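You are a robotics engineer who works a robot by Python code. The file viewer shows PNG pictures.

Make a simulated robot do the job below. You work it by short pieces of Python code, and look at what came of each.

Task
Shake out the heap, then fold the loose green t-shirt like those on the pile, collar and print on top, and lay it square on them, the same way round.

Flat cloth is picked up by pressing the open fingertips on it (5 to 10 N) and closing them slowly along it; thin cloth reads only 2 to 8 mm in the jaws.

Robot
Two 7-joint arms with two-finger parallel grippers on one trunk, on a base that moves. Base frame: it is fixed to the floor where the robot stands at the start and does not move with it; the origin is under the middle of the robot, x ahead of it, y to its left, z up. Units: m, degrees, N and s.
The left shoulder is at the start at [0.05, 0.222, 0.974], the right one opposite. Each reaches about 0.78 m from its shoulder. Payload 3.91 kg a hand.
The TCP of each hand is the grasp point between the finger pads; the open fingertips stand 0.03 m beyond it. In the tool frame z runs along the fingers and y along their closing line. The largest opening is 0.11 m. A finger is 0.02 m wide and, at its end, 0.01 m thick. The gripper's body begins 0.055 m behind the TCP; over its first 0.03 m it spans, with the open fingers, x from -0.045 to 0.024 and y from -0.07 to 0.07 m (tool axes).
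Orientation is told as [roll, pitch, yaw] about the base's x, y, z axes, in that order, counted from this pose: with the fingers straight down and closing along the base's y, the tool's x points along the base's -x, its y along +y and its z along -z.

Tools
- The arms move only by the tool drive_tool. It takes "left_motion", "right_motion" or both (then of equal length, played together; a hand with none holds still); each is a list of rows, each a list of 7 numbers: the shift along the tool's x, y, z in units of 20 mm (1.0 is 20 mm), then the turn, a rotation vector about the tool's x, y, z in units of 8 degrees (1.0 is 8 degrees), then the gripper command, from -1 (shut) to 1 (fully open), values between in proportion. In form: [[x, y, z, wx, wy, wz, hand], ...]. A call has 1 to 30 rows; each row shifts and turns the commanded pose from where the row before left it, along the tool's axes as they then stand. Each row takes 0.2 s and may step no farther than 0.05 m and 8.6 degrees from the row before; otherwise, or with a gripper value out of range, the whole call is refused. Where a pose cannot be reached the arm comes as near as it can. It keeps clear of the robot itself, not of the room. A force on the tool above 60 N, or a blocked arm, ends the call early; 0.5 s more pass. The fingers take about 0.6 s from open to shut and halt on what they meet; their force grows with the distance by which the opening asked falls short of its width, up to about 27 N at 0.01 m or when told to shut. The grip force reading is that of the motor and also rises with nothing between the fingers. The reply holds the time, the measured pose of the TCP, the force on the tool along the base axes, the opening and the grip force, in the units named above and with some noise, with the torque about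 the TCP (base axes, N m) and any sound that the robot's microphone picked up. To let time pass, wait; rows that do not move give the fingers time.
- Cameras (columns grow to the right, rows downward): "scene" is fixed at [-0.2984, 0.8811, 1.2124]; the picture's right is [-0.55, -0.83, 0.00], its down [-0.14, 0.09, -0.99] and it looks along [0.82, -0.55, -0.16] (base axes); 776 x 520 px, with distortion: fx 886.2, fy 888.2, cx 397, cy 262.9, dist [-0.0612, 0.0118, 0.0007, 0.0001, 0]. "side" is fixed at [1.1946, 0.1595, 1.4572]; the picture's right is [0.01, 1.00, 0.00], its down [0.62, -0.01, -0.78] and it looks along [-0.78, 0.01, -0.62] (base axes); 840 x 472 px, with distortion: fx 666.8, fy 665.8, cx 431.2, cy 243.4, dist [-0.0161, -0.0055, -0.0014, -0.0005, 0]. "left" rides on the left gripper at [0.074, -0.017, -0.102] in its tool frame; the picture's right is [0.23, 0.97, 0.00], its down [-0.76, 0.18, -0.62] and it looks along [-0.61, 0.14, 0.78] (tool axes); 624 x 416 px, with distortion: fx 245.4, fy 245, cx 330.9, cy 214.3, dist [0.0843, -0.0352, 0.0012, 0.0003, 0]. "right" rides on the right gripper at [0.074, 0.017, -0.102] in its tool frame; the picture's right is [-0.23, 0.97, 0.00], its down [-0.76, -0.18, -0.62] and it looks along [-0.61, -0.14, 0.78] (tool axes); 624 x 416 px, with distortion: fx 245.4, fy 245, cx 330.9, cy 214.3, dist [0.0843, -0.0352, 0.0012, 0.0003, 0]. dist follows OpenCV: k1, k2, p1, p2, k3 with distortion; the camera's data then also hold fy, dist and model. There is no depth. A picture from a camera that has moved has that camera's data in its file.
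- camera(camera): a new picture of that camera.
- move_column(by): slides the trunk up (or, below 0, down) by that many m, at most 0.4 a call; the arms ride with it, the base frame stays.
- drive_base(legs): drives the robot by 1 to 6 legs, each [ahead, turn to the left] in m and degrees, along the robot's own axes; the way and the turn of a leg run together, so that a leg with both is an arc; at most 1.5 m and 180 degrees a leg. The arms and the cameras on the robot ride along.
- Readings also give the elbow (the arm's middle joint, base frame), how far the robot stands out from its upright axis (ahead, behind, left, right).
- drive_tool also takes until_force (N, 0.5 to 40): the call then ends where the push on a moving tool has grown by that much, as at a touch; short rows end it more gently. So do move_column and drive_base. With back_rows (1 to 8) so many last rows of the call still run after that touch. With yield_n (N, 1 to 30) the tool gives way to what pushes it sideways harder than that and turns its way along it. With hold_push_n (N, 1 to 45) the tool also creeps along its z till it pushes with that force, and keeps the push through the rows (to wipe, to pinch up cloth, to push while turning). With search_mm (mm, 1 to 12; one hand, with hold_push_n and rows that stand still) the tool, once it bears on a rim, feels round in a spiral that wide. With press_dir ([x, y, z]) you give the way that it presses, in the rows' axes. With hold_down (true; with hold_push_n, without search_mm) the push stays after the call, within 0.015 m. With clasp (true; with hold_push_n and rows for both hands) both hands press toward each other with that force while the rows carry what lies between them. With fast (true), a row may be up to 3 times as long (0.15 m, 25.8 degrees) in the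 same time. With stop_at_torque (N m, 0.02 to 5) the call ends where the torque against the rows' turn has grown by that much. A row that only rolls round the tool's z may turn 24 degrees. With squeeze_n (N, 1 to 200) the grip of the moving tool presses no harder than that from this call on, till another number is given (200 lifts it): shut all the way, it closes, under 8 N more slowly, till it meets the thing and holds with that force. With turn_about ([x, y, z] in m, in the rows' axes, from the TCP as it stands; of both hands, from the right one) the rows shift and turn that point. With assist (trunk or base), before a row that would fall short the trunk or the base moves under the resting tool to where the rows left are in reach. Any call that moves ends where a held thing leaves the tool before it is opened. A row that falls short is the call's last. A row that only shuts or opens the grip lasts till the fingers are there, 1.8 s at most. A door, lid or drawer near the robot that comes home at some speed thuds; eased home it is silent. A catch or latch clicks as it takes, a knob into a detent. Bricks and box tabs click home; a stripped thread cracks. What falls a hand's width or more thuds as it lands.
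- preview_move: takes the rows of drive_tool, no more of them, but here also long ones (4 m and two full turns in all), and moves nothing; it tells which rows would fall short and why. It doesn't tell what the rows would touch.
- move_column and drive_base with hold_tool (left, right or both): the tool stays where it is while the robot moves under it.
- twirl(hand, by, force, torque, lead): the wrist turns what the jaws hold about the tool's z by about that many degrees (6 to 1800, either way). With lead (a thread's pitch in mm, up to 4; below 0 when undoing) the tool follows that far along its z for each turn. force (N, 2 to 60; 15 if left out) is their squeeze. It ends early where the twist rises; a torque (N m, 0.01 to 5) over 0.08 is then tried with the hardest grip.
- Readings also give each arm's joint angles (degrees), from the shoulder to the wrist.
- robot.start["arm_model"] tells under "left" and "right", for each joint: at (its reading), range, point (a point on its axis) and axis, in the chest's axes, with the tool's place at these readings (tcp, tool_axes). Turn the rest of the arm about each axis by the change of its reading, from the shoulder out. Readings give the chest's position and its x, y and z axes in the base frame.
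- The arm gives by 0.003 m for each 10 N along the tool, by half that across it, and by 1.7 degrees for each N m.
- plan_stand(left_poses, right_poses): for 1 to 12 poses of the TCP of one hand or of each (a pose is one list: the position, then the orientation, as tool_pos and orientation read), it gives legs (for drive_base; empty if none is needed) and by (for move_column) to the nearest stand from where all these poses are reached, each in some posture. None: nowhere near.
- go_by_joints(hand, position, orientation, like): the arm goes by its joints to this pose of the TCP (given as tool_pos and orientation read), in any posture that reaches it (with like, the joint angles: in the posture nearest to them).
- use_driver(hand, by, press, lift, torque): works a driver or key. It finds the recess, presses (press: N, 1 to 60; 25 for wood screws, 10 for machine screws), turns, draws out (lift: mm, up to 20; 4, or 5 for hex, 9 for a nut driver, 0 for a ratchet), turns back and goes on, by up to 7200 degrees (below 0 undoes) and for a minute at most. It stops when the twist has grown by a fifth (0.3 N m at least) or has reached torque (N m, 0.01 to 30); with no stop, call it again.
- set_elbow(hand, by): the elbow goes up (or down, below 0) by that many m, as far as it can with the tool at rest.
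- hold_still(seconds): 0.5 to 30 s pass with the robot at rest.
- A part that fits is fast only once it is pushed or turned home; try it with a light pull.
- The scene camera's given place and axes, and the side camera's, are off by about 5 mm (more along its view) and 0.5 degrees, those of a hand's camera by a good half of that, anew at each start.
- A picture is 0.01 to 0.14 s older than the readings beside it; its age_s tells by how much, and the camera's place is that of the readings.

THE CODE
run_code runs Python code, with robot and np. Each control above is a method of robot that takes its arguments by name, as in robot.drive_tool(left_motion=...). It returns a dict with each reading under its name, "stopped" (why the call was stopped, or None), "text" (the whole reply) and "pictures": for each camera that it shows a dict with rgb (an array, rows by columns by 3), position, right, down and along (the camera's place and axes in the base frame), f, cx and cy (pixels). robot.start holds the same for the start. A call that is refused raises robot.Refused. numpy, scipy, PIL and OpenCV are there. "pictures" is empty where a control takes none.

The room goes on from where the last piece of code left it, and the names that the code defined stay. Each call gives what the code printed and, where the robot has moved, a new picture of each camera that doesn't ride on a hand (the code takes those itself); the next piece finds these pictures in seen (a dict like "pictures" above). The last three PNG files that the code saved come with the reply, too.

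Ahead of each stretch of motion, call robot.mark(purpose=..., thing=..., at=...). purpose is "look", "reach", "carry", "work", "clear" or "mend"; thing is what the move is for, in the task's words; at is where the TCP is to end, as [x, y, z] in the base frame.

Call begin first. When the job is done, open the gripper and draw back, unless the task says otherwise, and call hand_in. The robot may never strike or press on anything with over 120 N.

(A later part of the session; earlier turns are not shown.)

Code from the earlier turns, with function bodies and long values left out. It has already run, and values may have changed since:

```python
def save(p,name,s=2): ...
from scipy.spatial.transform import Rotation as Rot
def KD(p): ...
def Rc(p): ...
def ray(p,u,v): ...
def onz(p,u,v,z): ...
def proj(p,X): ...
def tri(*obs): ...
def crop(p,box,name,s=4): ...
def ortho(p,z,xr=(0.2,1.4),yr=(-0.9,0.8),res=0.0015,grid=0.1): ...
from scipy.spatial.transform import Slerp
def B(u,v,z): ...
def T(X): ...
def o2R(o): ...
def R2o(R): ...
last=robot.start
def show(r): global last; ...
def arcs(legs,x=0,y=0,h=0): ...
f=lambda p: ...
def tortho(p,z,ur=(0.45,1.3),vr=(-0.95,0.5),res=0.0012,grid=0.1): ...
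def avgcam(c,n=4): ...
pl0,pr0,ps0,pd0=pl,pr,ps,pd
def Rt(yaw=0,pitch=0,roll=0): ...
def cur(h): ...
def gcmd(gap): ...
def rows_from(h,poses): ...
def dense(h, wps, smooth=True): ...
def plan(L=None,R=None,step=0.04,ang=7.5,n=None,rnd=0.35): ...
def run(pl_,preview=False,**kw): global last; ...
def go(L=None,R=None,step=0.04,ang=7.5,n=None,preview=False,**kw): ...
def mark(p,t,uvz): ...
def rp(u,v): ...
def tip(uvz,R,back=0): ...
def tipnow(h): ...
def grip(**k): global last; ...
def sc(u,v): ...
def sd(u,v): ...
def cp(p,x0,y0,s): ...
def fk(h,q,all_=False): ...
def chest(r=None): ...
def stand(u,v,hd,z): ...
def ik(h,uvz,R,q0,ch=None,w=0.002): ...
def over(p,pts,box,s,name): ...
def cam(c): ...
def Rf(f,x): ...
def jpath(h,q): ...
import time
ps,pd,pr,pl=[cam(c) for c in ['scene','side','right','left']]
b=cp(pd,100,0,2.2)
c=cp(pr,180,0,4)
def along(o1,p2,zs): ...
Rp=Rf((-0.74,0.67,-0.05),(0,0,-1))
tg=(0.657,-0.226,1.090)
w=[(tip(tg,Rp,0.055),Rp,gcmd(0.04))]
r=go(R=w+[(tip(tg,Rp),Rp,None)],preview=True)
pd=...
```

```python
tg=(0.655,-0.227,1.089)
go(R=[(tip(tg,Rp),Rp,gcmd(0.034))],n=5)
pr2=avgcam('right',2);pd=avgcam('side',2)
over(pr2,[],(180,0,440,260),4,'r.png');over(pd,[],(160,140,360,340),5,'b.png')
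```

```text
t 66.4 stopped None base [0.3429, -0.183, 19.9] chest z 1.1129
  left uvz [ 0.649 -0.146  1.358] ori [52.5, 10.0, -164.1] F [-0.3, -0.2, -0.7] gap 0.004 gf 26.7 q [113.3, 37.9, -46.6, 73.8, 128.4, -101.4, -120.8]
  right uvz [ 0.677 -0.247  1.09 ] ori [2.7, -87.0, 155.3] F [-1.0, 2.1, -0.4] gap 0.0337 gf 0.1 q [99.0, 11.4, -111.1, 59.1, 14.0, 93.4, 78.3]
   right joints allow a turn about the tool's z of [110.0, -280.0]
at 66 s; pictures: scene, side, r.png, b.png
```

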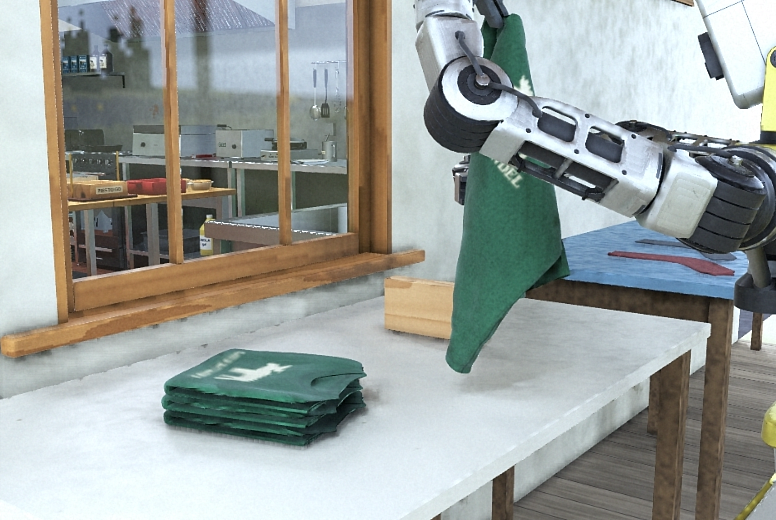

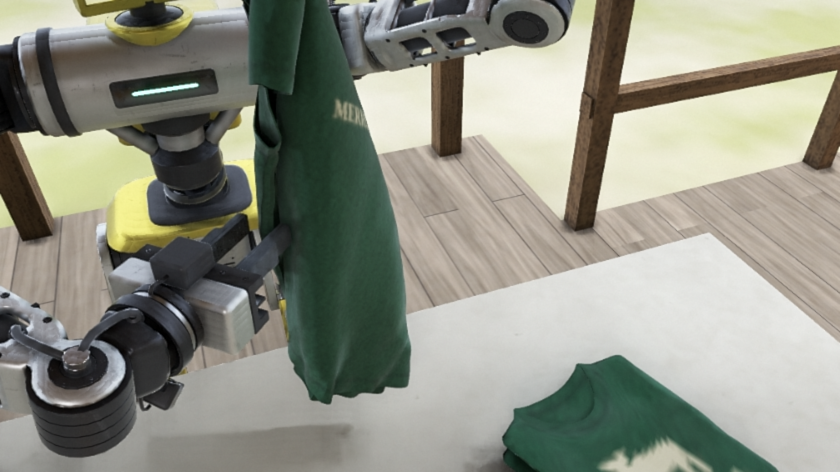

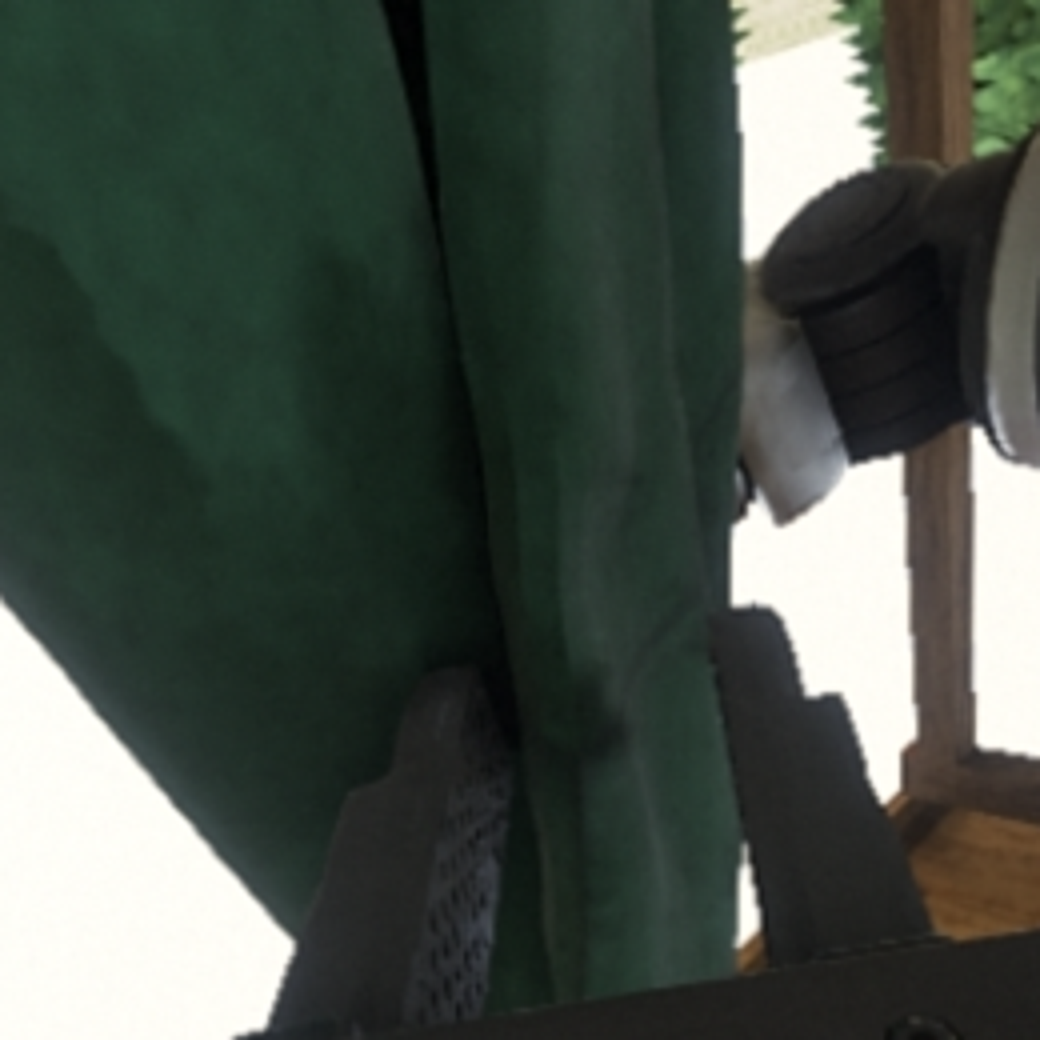

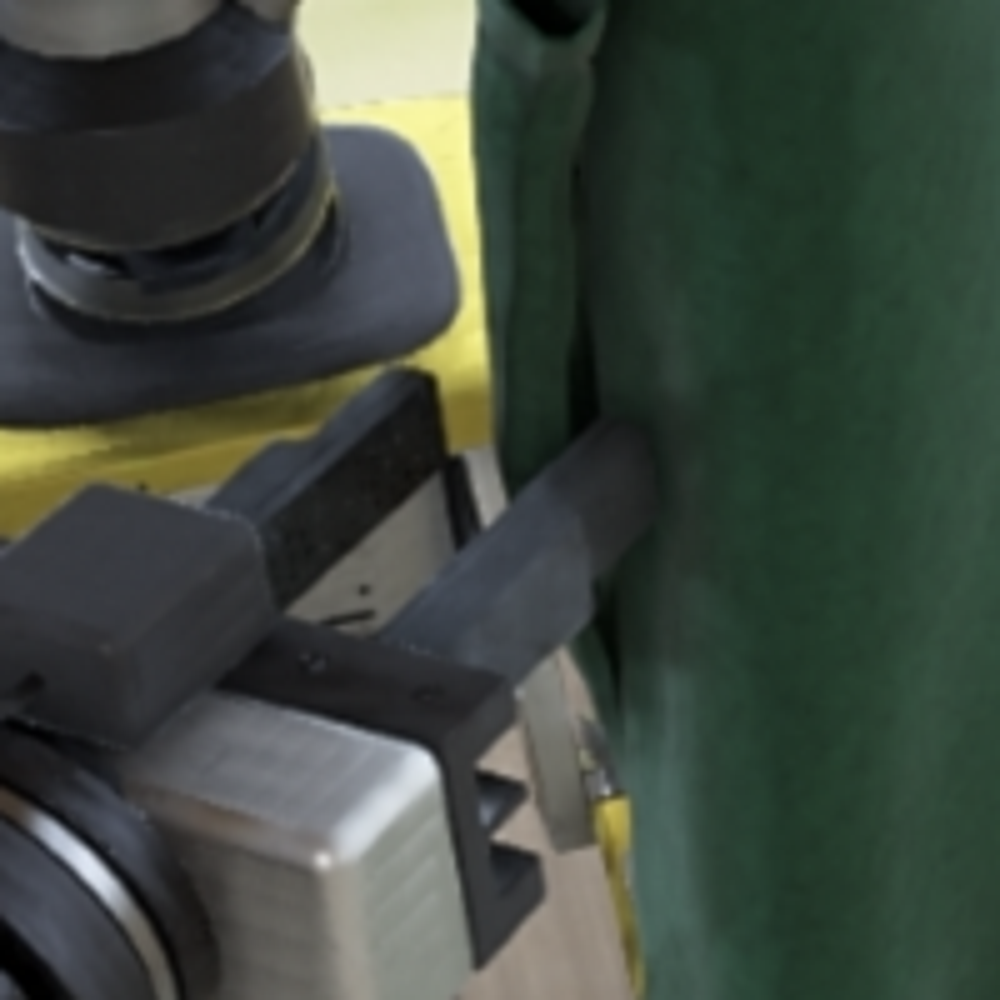

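```python
tg=(0.646,-0.222,1.089)
go(R=[(tip(tg,Rp),Rp,None),(None,None,-1),(None,None,-1)],n=6)
pr2=avgcam('right',2);pd=avgcam('side',2)
over(pr2,[],(180,0,440,260),4,'r.png');over(pd,[],(160,140,360,340),5,'b.png')
```

```text
t 70.6 stopped None base [0.3429, -0.183, 19.9] chest z 1.1129
  left uvz [ 0.649 -0.146  1.358] ori [52.5, 10.0, -164.1] F [-0.3, -0.5, -1.0] gap 0.004 gf 27.3 q [113.3, 37.9, -46.6, 73.8, 128.4, -101.4, -120.8]
  right uvz [ 0.669 -0.242  1.091] ori [-6.5, -87.4, 164.1] F [0.3, 1.5, 1.3] gap 0.0025 gf 19.9 q [99.3, 12.4, -110.7, 62.7, 14.1, 90.6, 77.7]
   left_mean force [-0.32, -0.49, -0.99]
   right_mean force [0.24, 1.68, 1.28]
   right joints allow a turn about the tool's z of [110.0, -290.0]
at 71 s; pictures: scene, side, r.png, b.png
```

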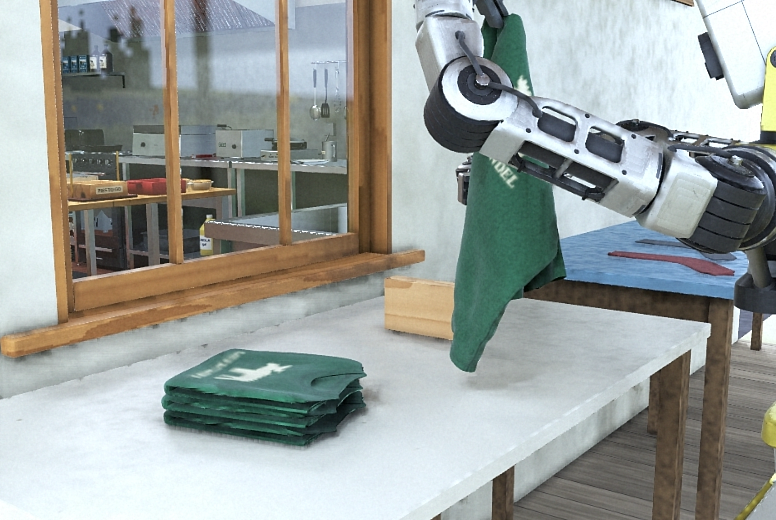

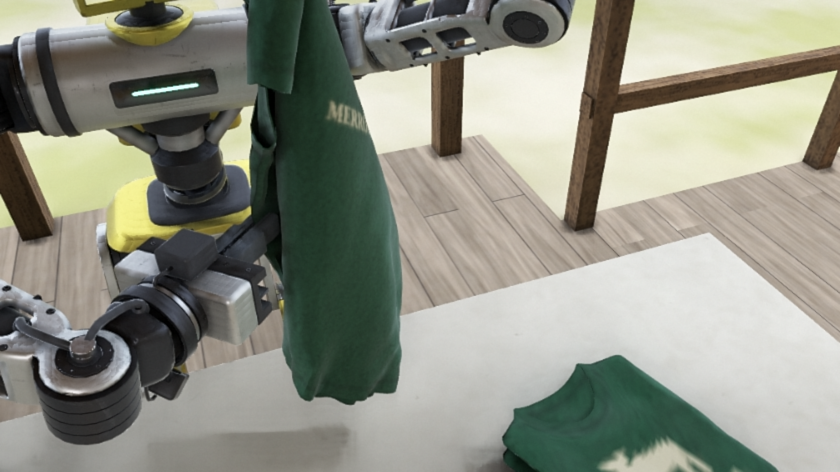

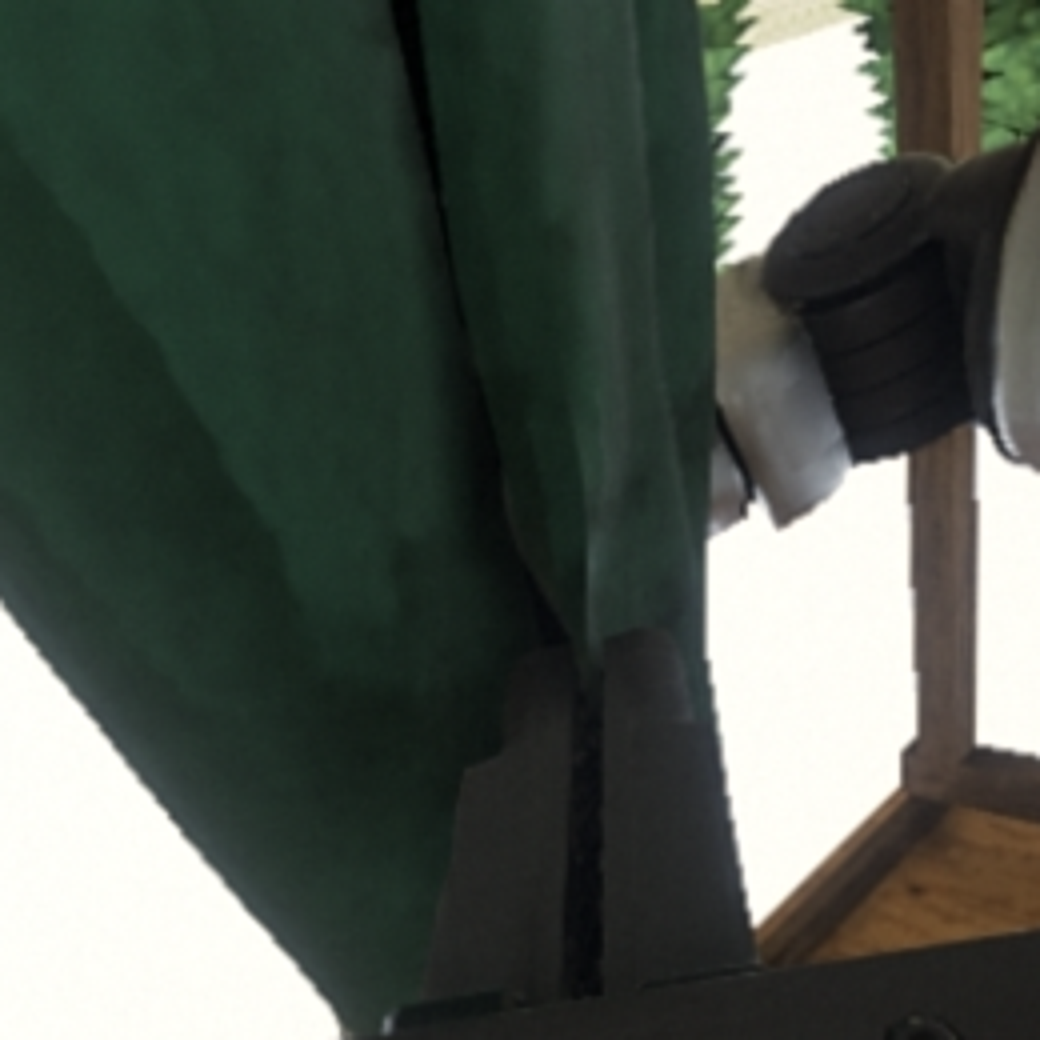

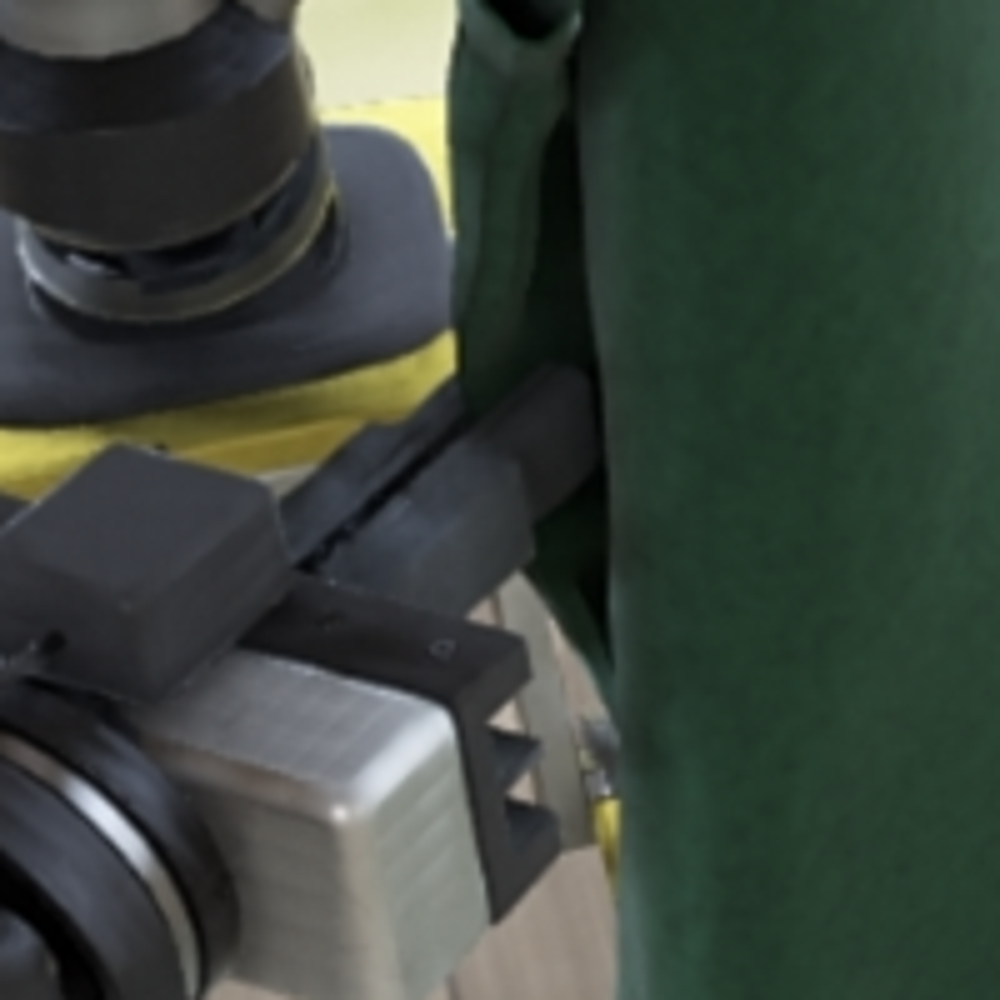

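```python
def sl(A,B_,t): return Slerp([0,1],Rot.from_matrix([A,B_]))(t).as_matrix()
RL=Rf((0.7,-0.28,-0.62),(0,1,0));RR=Rf((0.7,0.28,-0.62),(0,-1,0))
l0,r0=tipnow('left'),tipnow('right');Rl0,Rr0=cur('left')[1],cur('right')[1]
wl=[];wr=[]
a0=np.arctan2(l0[2]-r0[2],l0[1]-r0[1])
for t in (0.25,0.5,0.75,1):
    l=l0+(np.array([0.68,-0.15,1.28])-l0)*t;a=a0*(1-t);dd=0.256+0.014*t
    rr=l+np.array([0,-dd*np.cos(a),-dd*np.sin(a)])
    A=sl(Rl0,RL,t);Bq=sl(Rr0,RR,t);wl.append((tip(l,A),A,None));wr.append((tip(rr,Bq),Bq,None))
r=go(L=wl,R=wr,preview=True)
if 'every row' in r['text']:
    mark('work','shake out the loose green t-shirt by both shoulders',wr[-1][0])
    go(L=wl,R=wr)
    ps,pd,pr,pl=[cam(c) for c in ['scene','side','right','left']]
    save(pr,'r.png',1.5);save(pl,'l.png',1.5);crop(pd,(0,0,500,472),'b.png',2.2)
```

```text
every row is in reach
t 74.3 stopped None base [0.3429, -0.183, 19.9] chest z 1.1121
  left uvz [ 0.659 -0.141  1.3  ] ori [49.8, -10.6, -82.8] F [1.1, 0.8, 1.2] gap 0.0038 gf 26.9 q [125.9, 47.9, -65.1, 108.7, 95.1, -93.1, -30.1]
  right uvz [ 0.659 -0.427  1.3  ] ori [-49.7, -11.0, 122.8] F [0.8, 6.4, 0.9] gap 0.0025 gf 20.3 q [161.0, 45.7, -109.9, 107.7, -66.4, 67.9, 145.5]
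   left joints allow a turn about the tool's z of [140.0, -200.0]
   right joints allow a turn about the tool's z of [30.0, -320.0]
at 74 s; pictures: scene, side, r.png, l.png, b.png
```

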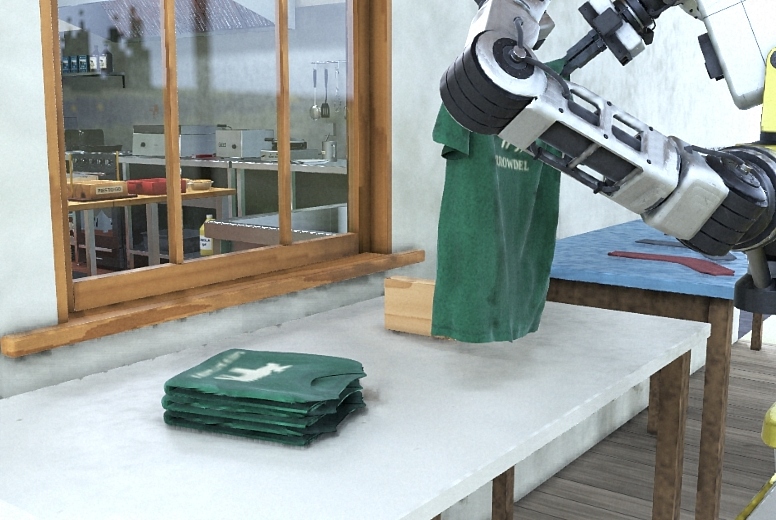

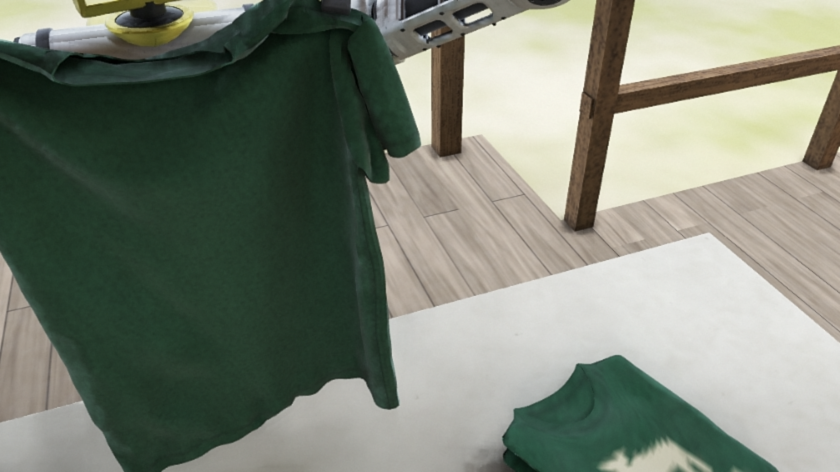

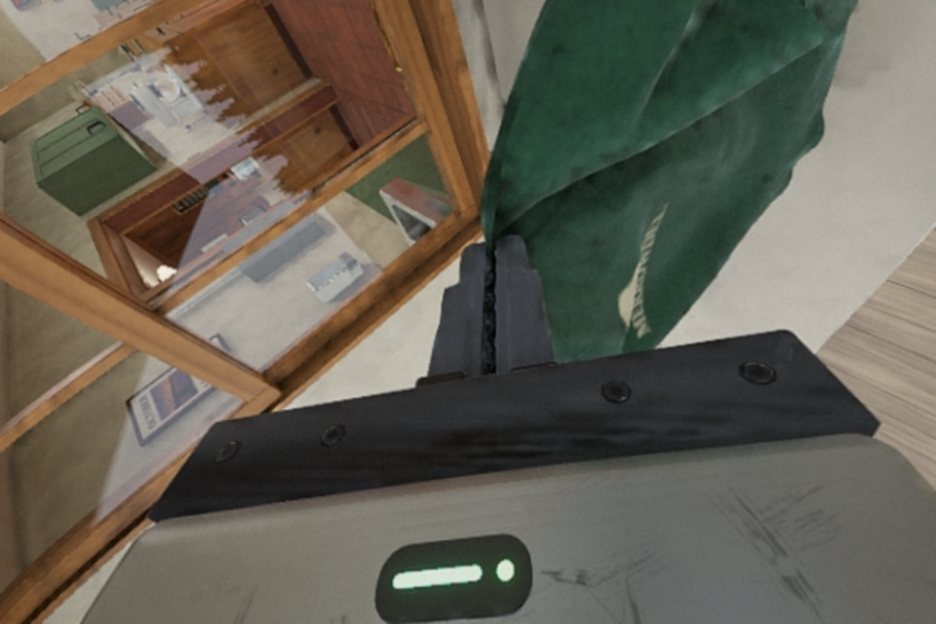

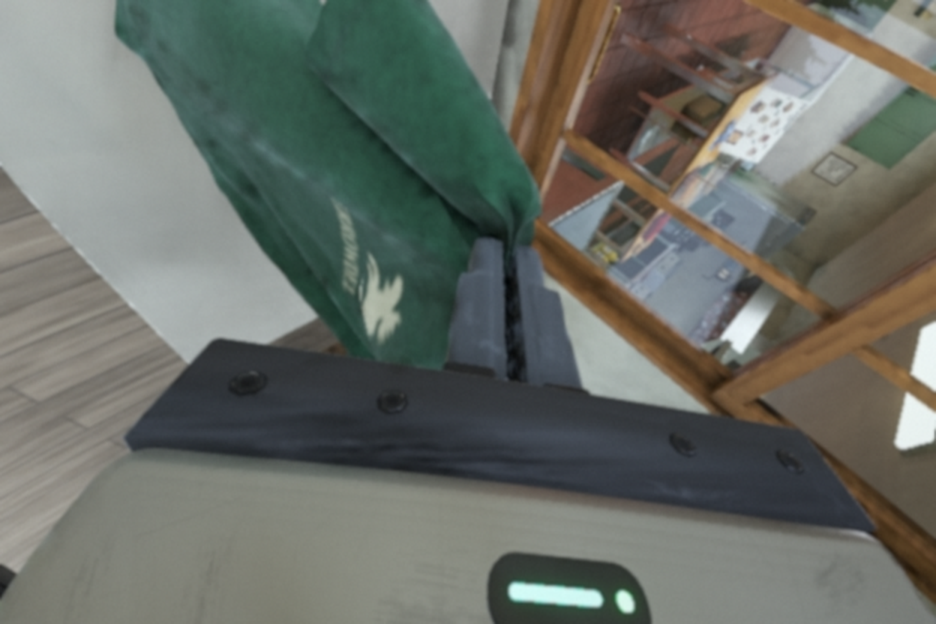

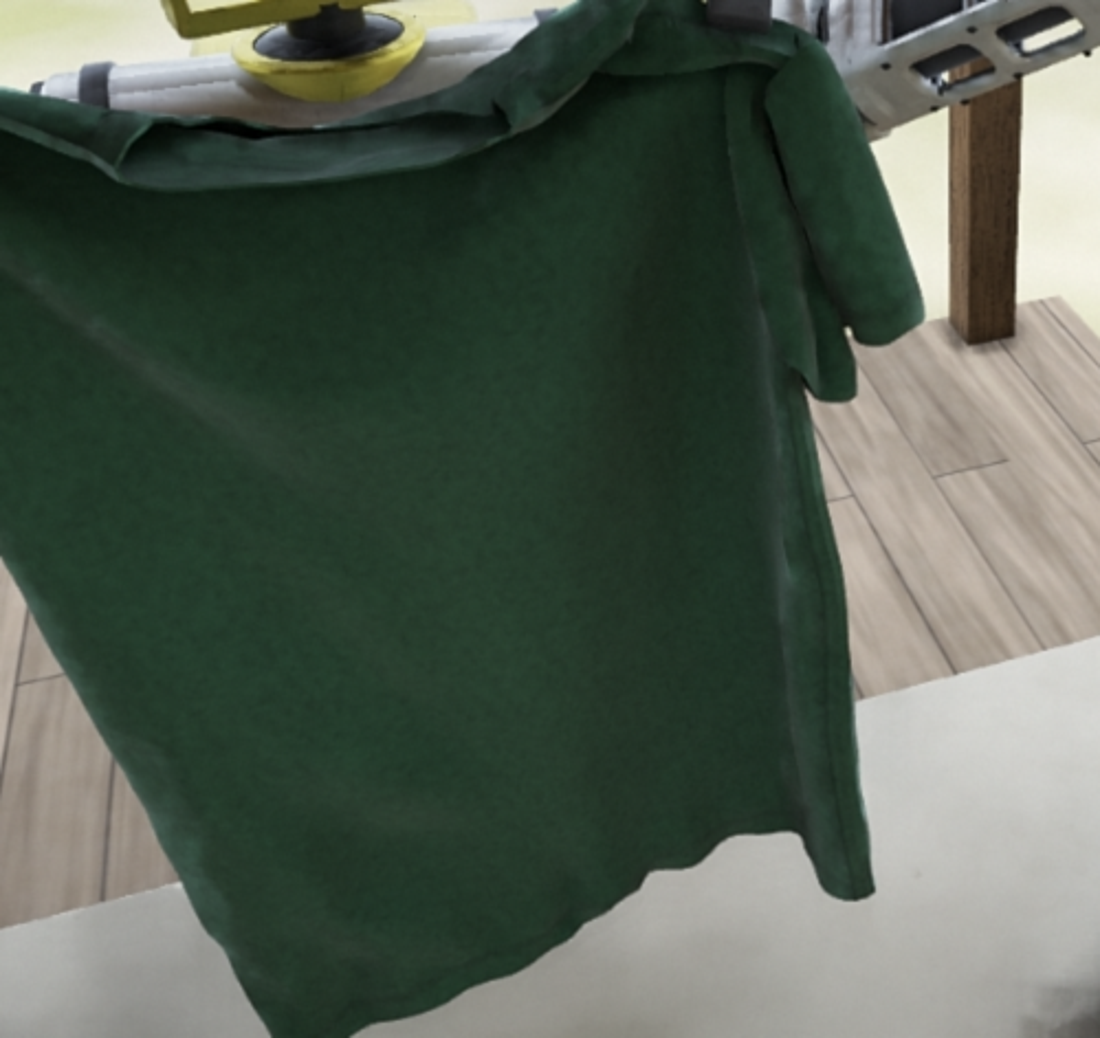

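```python
def poses(h,tips,R,g=-1): return [(B(*tip(t,R)),R,g) for t in tips]
lt=np.array([0.68,-0.142,1.285]);rt=np.array([0.68,-0.429,1.285])
dz=[(0,0),(0,0.03),(0.02,-0.03),(-0.01,0.035),(0.02,-0.03),(-0.005,0.02),(0,0),(0,0),(0,0)]
pl_={'left':poses('left',[lt+[a,0,b] for a,b in dz],RL),'right':poses('right',[rt+[a,0,b] for a,b in dz],RR)}
r=run(pl_,preview=True)
if 'every row' in r['text']:
    mark('work','shake out the loose green t-shirt',tip(rt,RR))
    run(pl_,fast=True)
    time.sleep(2)
    ps,pd,pr,pl=[cam(c) for c in ['scene','side','right','left']]
    crop(ps,(400,0,620,380),'a.png',3);crop(pd,(0,0,500,472),'b.png',2.2)
print('block near corners',T(onz(pr0,339,169,0.8)),T(onz(pl0,104,125,0.8)),T(onz(pr0,327,171,0.8)),T(onz(pl0,127,187,0.8)))
print('edge',T(onz(pr0,73,51,0.8)),T(onz(pr0,220,1,0.8)),T(onz(pl0,572,42,0.8)),T(onz(pl0,432,1,0.8)))
```

```text
every row is in reach
t 78.2 stopped None base [0.3429, -0.183, 19.9] chest z 1.1133
  left uvz [ 0.658 -0.133  1.304] ori [49.8, -11.1, -82.5] F [0.7, -0.3, 0.0] gap 0.0038 gf 26.9 q [126.1, 49.0, -64.9, 108.3, 95.7, -93.3, -30.9]
  right uvz [ 0.658 -0.438  1.303] ori [-49.7, -10.7, 122.8] F [-1.5, 6.0, 2.4] gap 0.0025 gf 20.2 q [151.3, 48.9, -97.4, 107.7, -72.1, 75.4, 146.4]
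   left_mean force [1.07, 0.01, 0.41]
   right_mean force [-0.47, 6.48, 1.8]
   left joints allow a turn about the tool's z of [140.0, -200.0]
   right joints allow a turn about the tool's z of [30.0, -320.0]
block near corners [ 0.871 -0.401  0.8  ] [ 0.871 -0.404  0.8  ] [ 0.869 -0.432  0.8  ] [ 1.033 -0.4    0.8  ]
edge [ 0.527 -0.819  0.8  ] [ 0.526 -0.526  0.8  ] [0.521 0.466 0.8  ] [0.523 0.195 0.8  ]
at 80 s; pictures: scene, side, a.png, b.png
```

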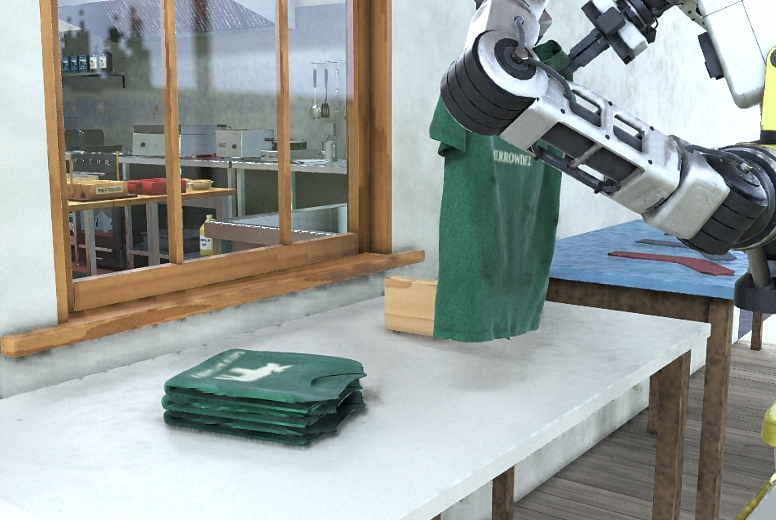

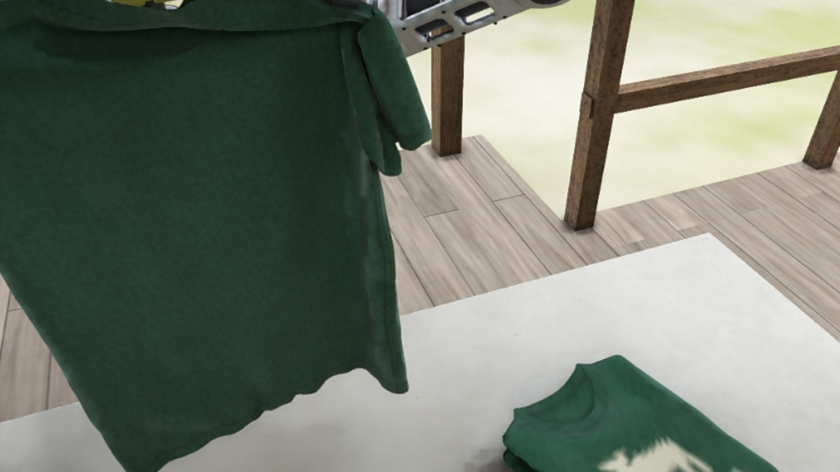

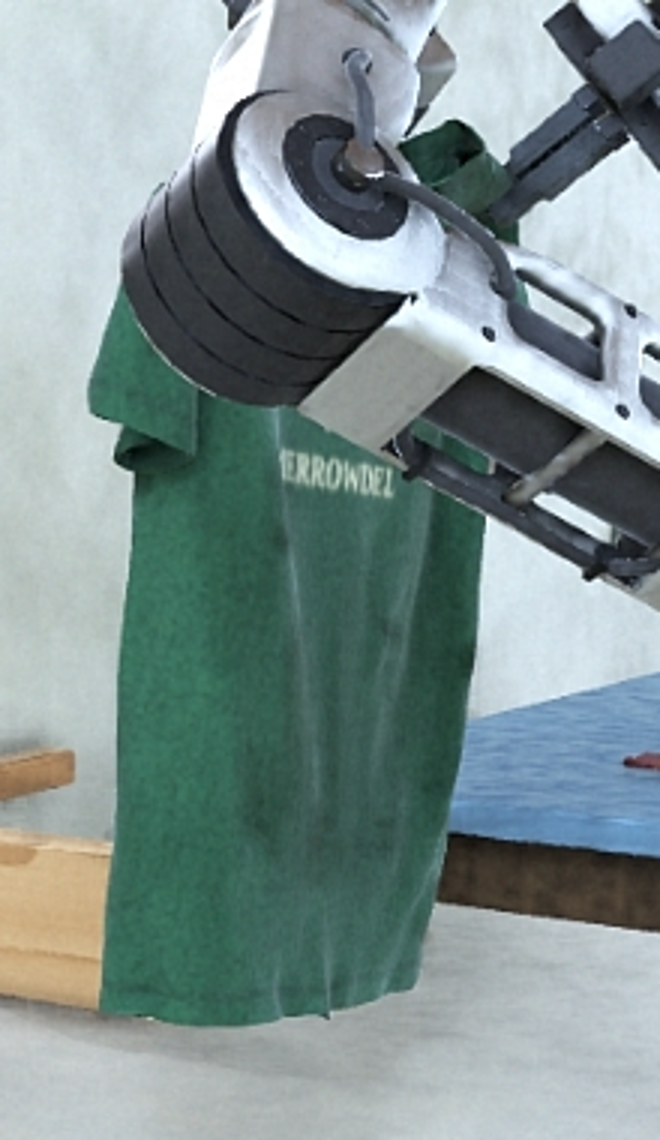

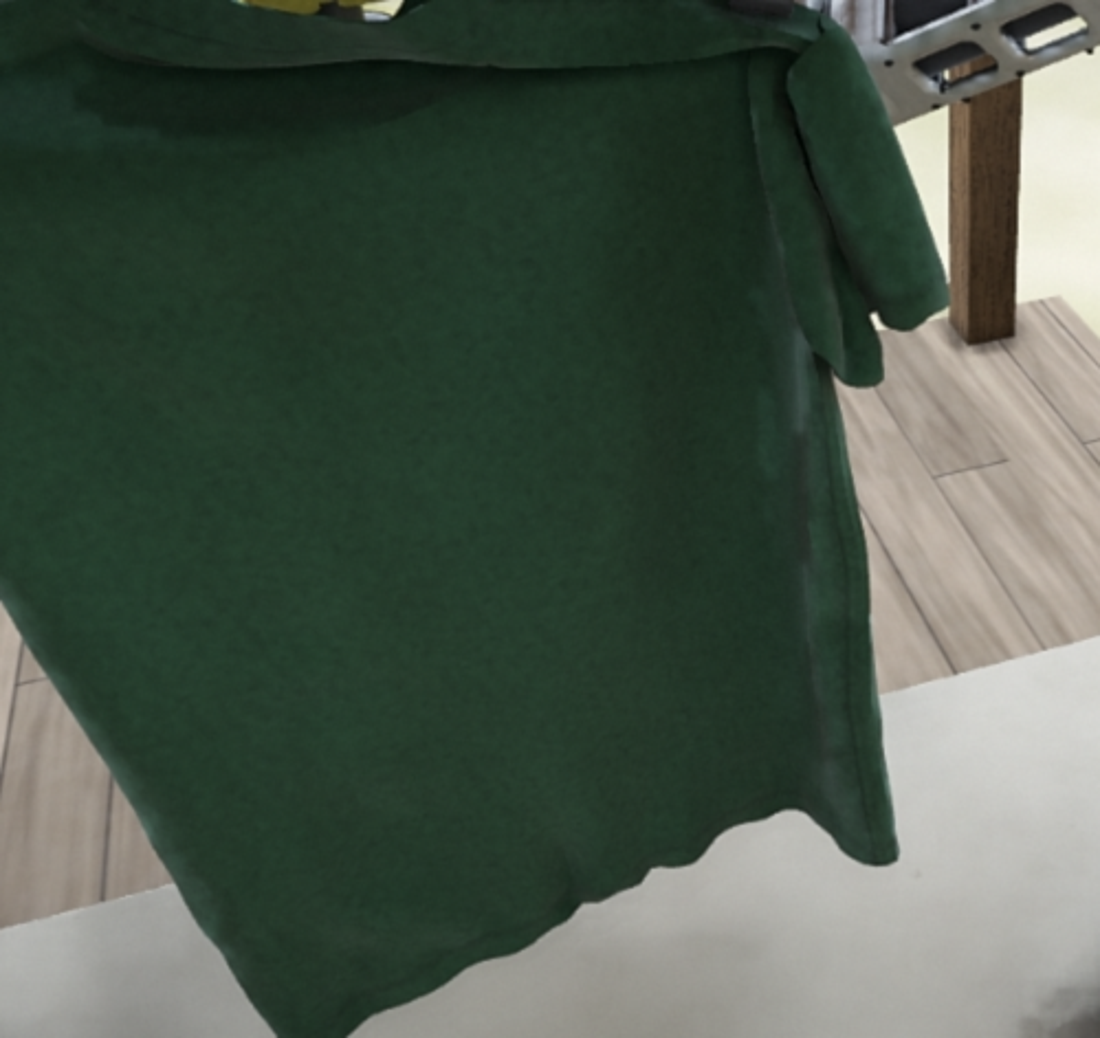

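```python
a=cp(ps,400,0,3);b=cp(pd,0,0,2.2)
X,e=tri(a(100,1012),b(895,860));print(T(X),e)
X,e=tri(a(415,990),b(300,1065));print(T(X),e)
X,e=tri(a(328,1019),b(580,903));print(T(X),e)
for u,v in [(790,810),(700,862),(580,903),(470,968),(350,1036)]: print(T(onz(*b(u,v),0.88)))
def azv(d,z=0): return np.array([np.cos(np.radians(d)),np.sin(np.radians(d)),z])
def ikpath(h,seq,ch,q0=None,pr_=True):
    q=np.array(q0 if q0 is not None else last[h+'_joint angles'],float);out=[]
    for X,R in seq:
        q,e,a_,el=ik(h,tip(X,R),R,q,ch);out.append(q)
        if pr_: print(h,np.array(X),q.round(0),round(e,3),round(a_,1),el)
    return out
AX=82;av=azv(AX);lv=azv(AX-90)
print('center line needs u=%.3f at v=-0.38'%(0.870-0.02-0.158))
```

```text
[ 0.725 -0.117  0.889] [0.0003, 0.0003]
[ 0.705 -0.408  0.844] [0.0013, 0.0013]
[ 0.678 -0.265  0.864] [0.0035, 0.0035]
[ 0.667 -0.154  0.88 ]
[ 0.684 -0.206  0.88 ]
[ 0.688 -0.267  0.88 ]
[ 0.708 -0.322  0.88 ]
[ 0.726 -0.377  0.88 ]
center line needs u=0.692 at v=-0.38
at 80 s; pictures: none, as the robot has not moved
```

```python
AX=85;av=azv(AX);lv=azv(AX-90)
def cl(v): return np.array([0.691+(v+0.38)/np.tan(np.radians(AX)),v,0])
def hands(v,z,dl=0.035,w=0.2845,k=0):
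    # k=0 hanging (left lower), k=1 flat (left behind)
    m=cl(v)+[0,0,z]
    return m+lv*w/2-np.array([0,0,dl*(1-k)])-av*dl*k, m-lv*w/2
ch=stand(0.26,-0.29,-20,1.113)
keys=[(-0.66,1.265,0),(-0.5,1.12,0),(-0.35,0.985,0.2),(-0.22,0.87,0.7),(-0.135,0.815,1)]
fl=[(0.4,-0.85,-0.3),(0.4,-0.8,-0.45),(0.4,-0.7,-0.6),(0.35,-0.6,-0.7),(0.3,-0.55,-0.75)]
fr=[(0.6,0.2,-0.75),(0.55,0.15,-0.8),(0.45,0.1,-0.9),(0.3,0,-0.95),(0.2,0,-1)]
xr=[(-0.8,-0.6,0),(-0.7,-0.7,0),(-0.5,-0.85,0),(-0.3,-0.95,0),(-0.2,-1,0)]
SL=[(hands(v,z,k=k)[0],Rf(f,lv)) for (v,z,k),f in zip(keys,fl)]
SR=[(hands(v,z,k=k)[1],Rf(f,x)) for (v,z,k),f,x in zip(keys,fr,xr)]
ikpath('left',SL,ch);ikpath('right',SR,ch);
```

```text
left [ 0.808 -0.672  1.23 ] [106.  -2. -78.  53.  77. -39. -81.] 0.0 0.0 [ 0.64  -0.222  1.201]
left [ 0.822 -0.512  1.085] [ 96.  32. -84.  94.  68. -39. -75.] 0.0 0.0 [ 0.677 -0.057  1.141]
left [ 0.835 -0.369  0.957] [ 88.  54. -93. 106.  71. -35. -91.] 0.0 0.0 [0.641 0.052 1.107]
left [ 0.845 -0.257  0.86 ] [  81.   66.  -97.  103.   85.  -31. -120.] 0.0 0.0 [0.602 0.103 1.088]
left [ 0.851 -0.182  0.815] [  75.   71.  -95.   96.  101.  -33. -144.] 0.0 0.0 [0.581 0.123 1.081]
right [ 0.525 -0.648  1.265] [154.  66. -99. 102. -55.  91. 165.] 0.0 0.0 [ 0.2   -0.786  1.237]
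right [ 0.539 -0.488  1.12 ] [ 170.   44. -131.  130.  -49.   51.  172.] 0.017 4.9 [ 0.212 -0.719  1.33 ]
right [ 0.552 -0.338  0.985] [ 170.  -10. -129.  128.  -27.   16.  172.] 0.012 3.4 [ 0.313 -0.474  1.397]
right [ 0.563 -0.208  0.87 ] [ 145.  -23. -122.  104.  -39.   32.  172.] 0.059 10.6 [ 0.427 -0.447  1.327]
right [ 0.571 -0.123  0.815] [  42.  -23.  -80.   89. -151.  104.  172.] 0.05 6.2 [ 0.445 -0.451  0.916]
at 80 s; pictures: none, as the robot has not moved
```

```python
fr=[(0.6,0.3,-0.7),(0.5,0.35,-0.8),(0.4,0.3,-0.9),(0.3,0.2,-0.95),(0.15,0.05,-1)]
xr=[(-0.6,-0.8,0),(-0.5,-0.85,0),(-0.3,-0.95,0),(-0.15,-1,0),(-0.1,-1,0)]
SR=[(hands(v,z,k=k)[1],Rf(f,x)) for (v,z,k),f,x in zip(keys,fr,xr)]
ikpath('right',SR,ch,q0=[120,60,-70,107,-80,90,150]);
mark('carry','loose green t-shirt, to lay it flat',SR[0][0])
show(robot.drive_base(legs=[[0,-19.8]]))
print(tipnow('left'),tipnow('right'))
def W(seq): return [(tip(X,R),R,None) for X,R in seq]
def swing(l1,r1,Rl1,Rr1,n=4):
    l0,r0=tipnow('left'),tipnow('right');Rl0,Rr0=cur('left')[1],cur('right')[1];A=[];Bb=[]
    d0,d1=l0-r0,l1-r1;a0,a1=np.arctan2(d0[1],d0[0]),np.arctan2(d1[1],d1[0])
    for t in np.linspace(0,1,n+1)[1:]:
        m=(l0+r0)/2*(1-t)+(l1+r1)/2*t;a=a0+(a1-a0)*t;h=np.hypot(*d0[:2])*(1-t)+np.hypot(*d1[:2])*t
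        d=np.array([h*np.cos(a),h*np.sin(a),d0[2]*(1-t)+d1[2]*t])
        A.append((m+d/2,sl(Rl0,Rl1,t)));Bb.append((m-d/2,sl(Rr0,Rr1,t)))
    return A,Bb
A,Bb=swing(SL[0][0],SR[0][0],SL[0][1],SR[0][1])
go(L=W(A+SL[1:]),R=W(Bb+SR[1:]),preview=True);
```

```text
right [ 0.525 -0.648  1.265] [124.  67. -63. 101. -60.  97. 151.] 0.0 0.0 [ 0.238 -0.803  1.194]
right [ 0.539 -0.488  1.12 ] [138.  59. -97. 132. -62.  64. 172.] 0.0 0.0 [ 0.254 -0.786  1.237]
right [ 0.552 -0.338  0.985] [ 164.   -1. -130.  133.  -44.    9.  172.] 0.0 0.0 [ 0.327 -0.531  1.395]
right [ 0.563 -0.208  0.87 ] [ 142.  -23. -123.  107.  -48.   22.  172.] 0.033 6.3 [ 0.44  -0.452  1.316]
right [ 0.571 -0.123  0.815] [  50.  -23.  -83.   86. -138.   99.  172.] 0.041 5.0 [ 0.471 -0.46   0.944]
t 81.7 stopped None base [0.3457, -0.1813, -0.4] chest z 1.1133
  left uvz [ 0.688 -0.279  1.303] ori [49.8, -11.2, -102.6] F [0.5, -0.5, -0.5] gap 0.0038 gf 26.7 q [126.0, 49.1, -64.8, 108.5, 95.7, -93.3, -30.7]
  right uvz [ 0.583 -0.565  1.303] ori [-49.7, -10.6, 102.7] F [4.1, 6.3, 2.3] gap 0.0025 gf 20.1 q [151.3, 48.9, -97.3, 107.8, -72.1, 75.4, 146.6]
[ 0.705 -0.295  1.284] [ 0.607 -0.564  1.284]
right hand would fall short: row 23, 24, 25, 26, 27, 28 (row 23: the arm would meet the robot's body; short by 0.01 m and 1.0 degrees; no clear posture reaches the last pose from here; it does with the tool turned by [15.0, 26.0, 4.0] degrees about the base axes; with assist the robot looks for a place from which the rows are in reach)
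at 82 s; pictures: scene, side
```

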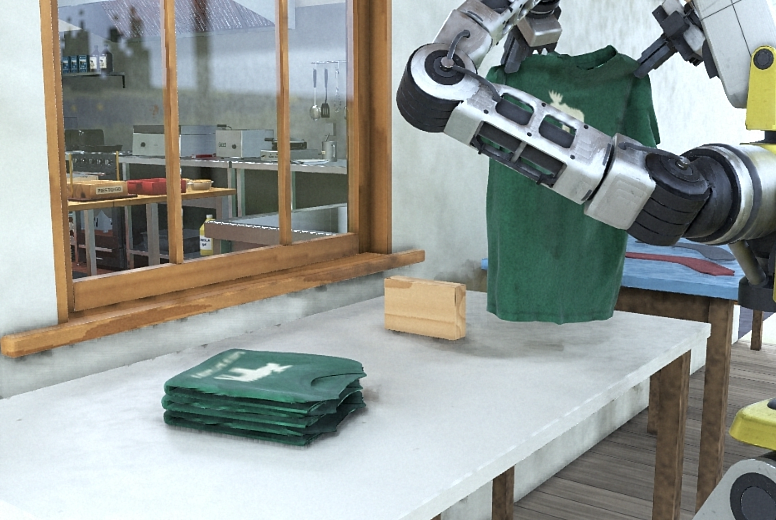

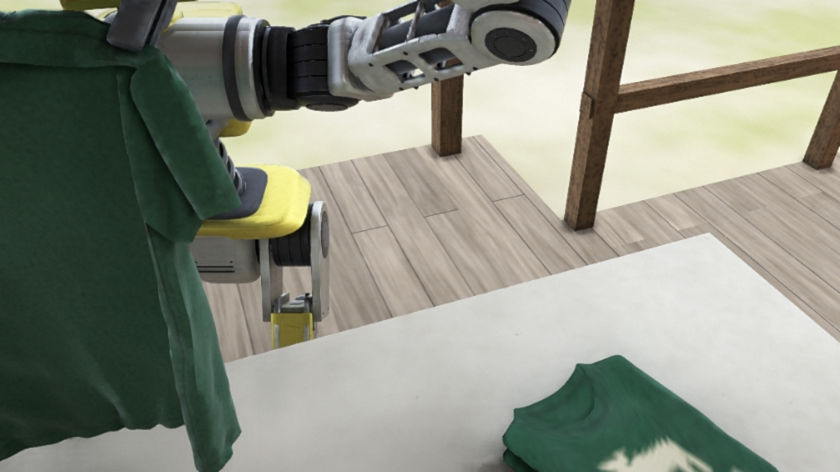

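```python
def mk(fr,xr): return [(hands(v,z,k=k)[1],Rf(f,x)) for (v,z,k),f,x in zip(keys,fr,xr)]
opts=[([(0.6,0.3,-0.7),(0.3,0.35,-0.8),(0.0,0.4,-0.9),(-0.2,0.45,-0.9),(-0.3,0.45,-0.85)],[(-0.6,-0.8,0),(-0.4,-0.9,0),(-0.1,-1,0),(0,-1,0),(0,-1,0)]),
      ([(0.6,0.3,-0.7),(0.3,0.2,-0.8),(0.0,0.2,-0.9),(-0.3,0.2,-0.9),(-0.45,0.2,-0.85)],[(-0.6,-0.8,0),(-0.4,-0.9,0),(-0.2,-1,0),(-0.2,-1,0),(-0.2,-1,0)])]
for fr,xr in opts:
    SR=mk(fr,xr);ikpath('right',SR,None,q0=[120,60,-70,107,-80,90,150])
    A,Bb=swing(SL[0][0],SR[0][0],SL[0][1],SR[0][1])
    go(L=W(A+SL[1:]),R=W(Bb+SR[1:]),preview=True)
```

```text
right [ 0.525 -0.648  1.265] [123.  67. -63. 101. -60.  97. 151.] 0.0 0.0 [ 0.236 -0.803  1.195]
right [ 0.539 -0.488  1.12 ] [114.  53. -72. 123. -61.  81. 170.] 0.0 0.0 [ 0.315 -0.789  1.198]
right [ 0.552 -0.338  0.985] [100.  22. -85. 116. -71.  70. 170.] 0.0 0.0 [ 0.458 -0.699  1.166]
right [ 0.563 -0.208  0.87 ] [ 85.  -5. -95.  92. -76.  63. 164.] 0.0 0.0 [ 0.519 -0.578  1.087]
right [ 0.571 -0.123  0.815] [ 74. -23. -97.  65. -74.  66. 156.] 0.0 0.0 [ 0.515 -0.48   1.039]
every row is in reach
right [ 0.525 -0.648  1.265] [123.  67. -63. 101. -60.  97. 151.] 0.0 0.0 [ 0.236 -0.803  1.195]
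right [ 0.539 -0.488  1.12 ] [125.  48. -82. 123. -62.  82. 172.] 0.0 0.0 [ 0.317 -0.772  1.239]
right [ 0.552 -0.338  0.985] [ 122.   12. -103.  112.  -58.   63.  172.] 0.0 0.0 [ 0.449 -0.646  1.267]
right [ 0.563 -0.208  0.87 ] [ 100.  -18. -108.   77.  -52.   68.  166.] 0.0 0.0 [ 0.523 -0.508  1.157]
right [ 0.571 -0.123  0.815] [ 70. -23. -90.  64. -81.  84. 169.] 0.044 5.3 [ 0.509 -0.478  1.02 ]
right hand would fall short: row 27, 28 (row 27: joint 2 at its end (1 is at the shoulder); short by 0.025 m and 2.0 degrees; no clear posture reaches the last pose from here; it does with the tool turned by [26.0, 4.0, -15.0] degrees about the base axes; with assist the robot looks for a place from which the rows are in reach)
at 85 s; pictures: scene, side
```

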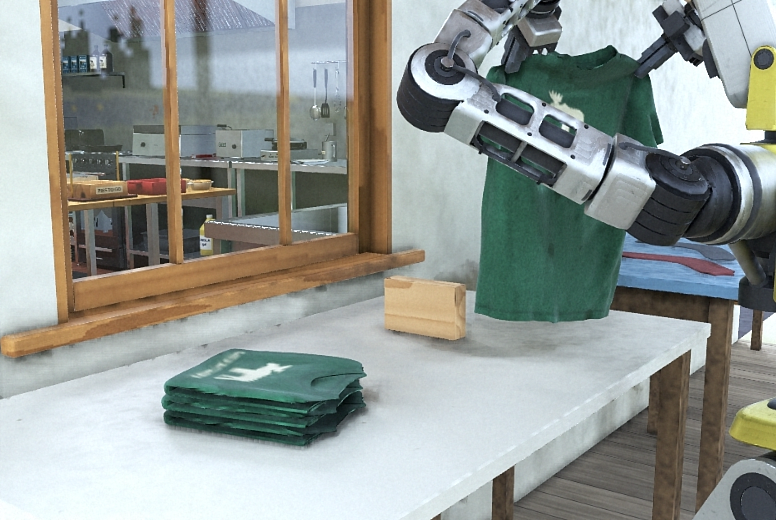

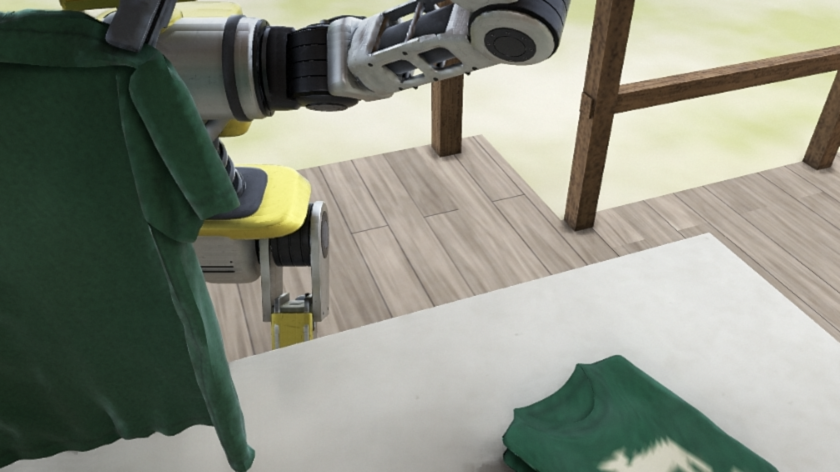

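```python
SR=mk(*opts[0])
A,Bb=swing(SL[0][0],SR[0][0],SL[0][1],SR[0][1])
mark('carry','loose green t-shirt, to lay it flat',SR[0][0])
go(L=W(A),R=W(Bb),step=0.03,ang=6)
print(tipnow('left'),tipnow('right'))
time.sleep(2.5)
ps,pr,pl=[cam(c) for c in ['scene','right','left']]
crop(ps,(440,20,740,380),'a.png',3);save(pl,'l.png',1.5);save(pr,'r.png',1.5)
```

```text
t 88.2 stopped None base [0.3457, -0.1813, -0.4] chest z 1.1128
  left uvz [ 0.795 -0.647  1.24 ] ori [72.0, 9.3, -137.8] F [-0.7, 0.0, 1.9] gap 0.004 gf 26.9 q [104.6, -1.2, -74.1, 53.6, 73.7, -40.9, -80.8]
  right uvz [ 0.506 -0.658  1.286] ori [-28.8, -34.6, 90.7] F [4.7, 6.7, 2.5] gap 0.0025 gf 19.9 q [148.7, 68.5, -95.0, 101.2, -52.0, 88.3, 144.7]
   left joints allow a turn about the tool's z of [90.0, -280.0]
   right joints allow a turn about the tool's z of [30.0, -320.0]
[ 0.807 -0.673  1.23 ] [ 0.525 -0.649  1.265]
at 91 s; pictures: scene, side, a.png, l.png, r.png
```

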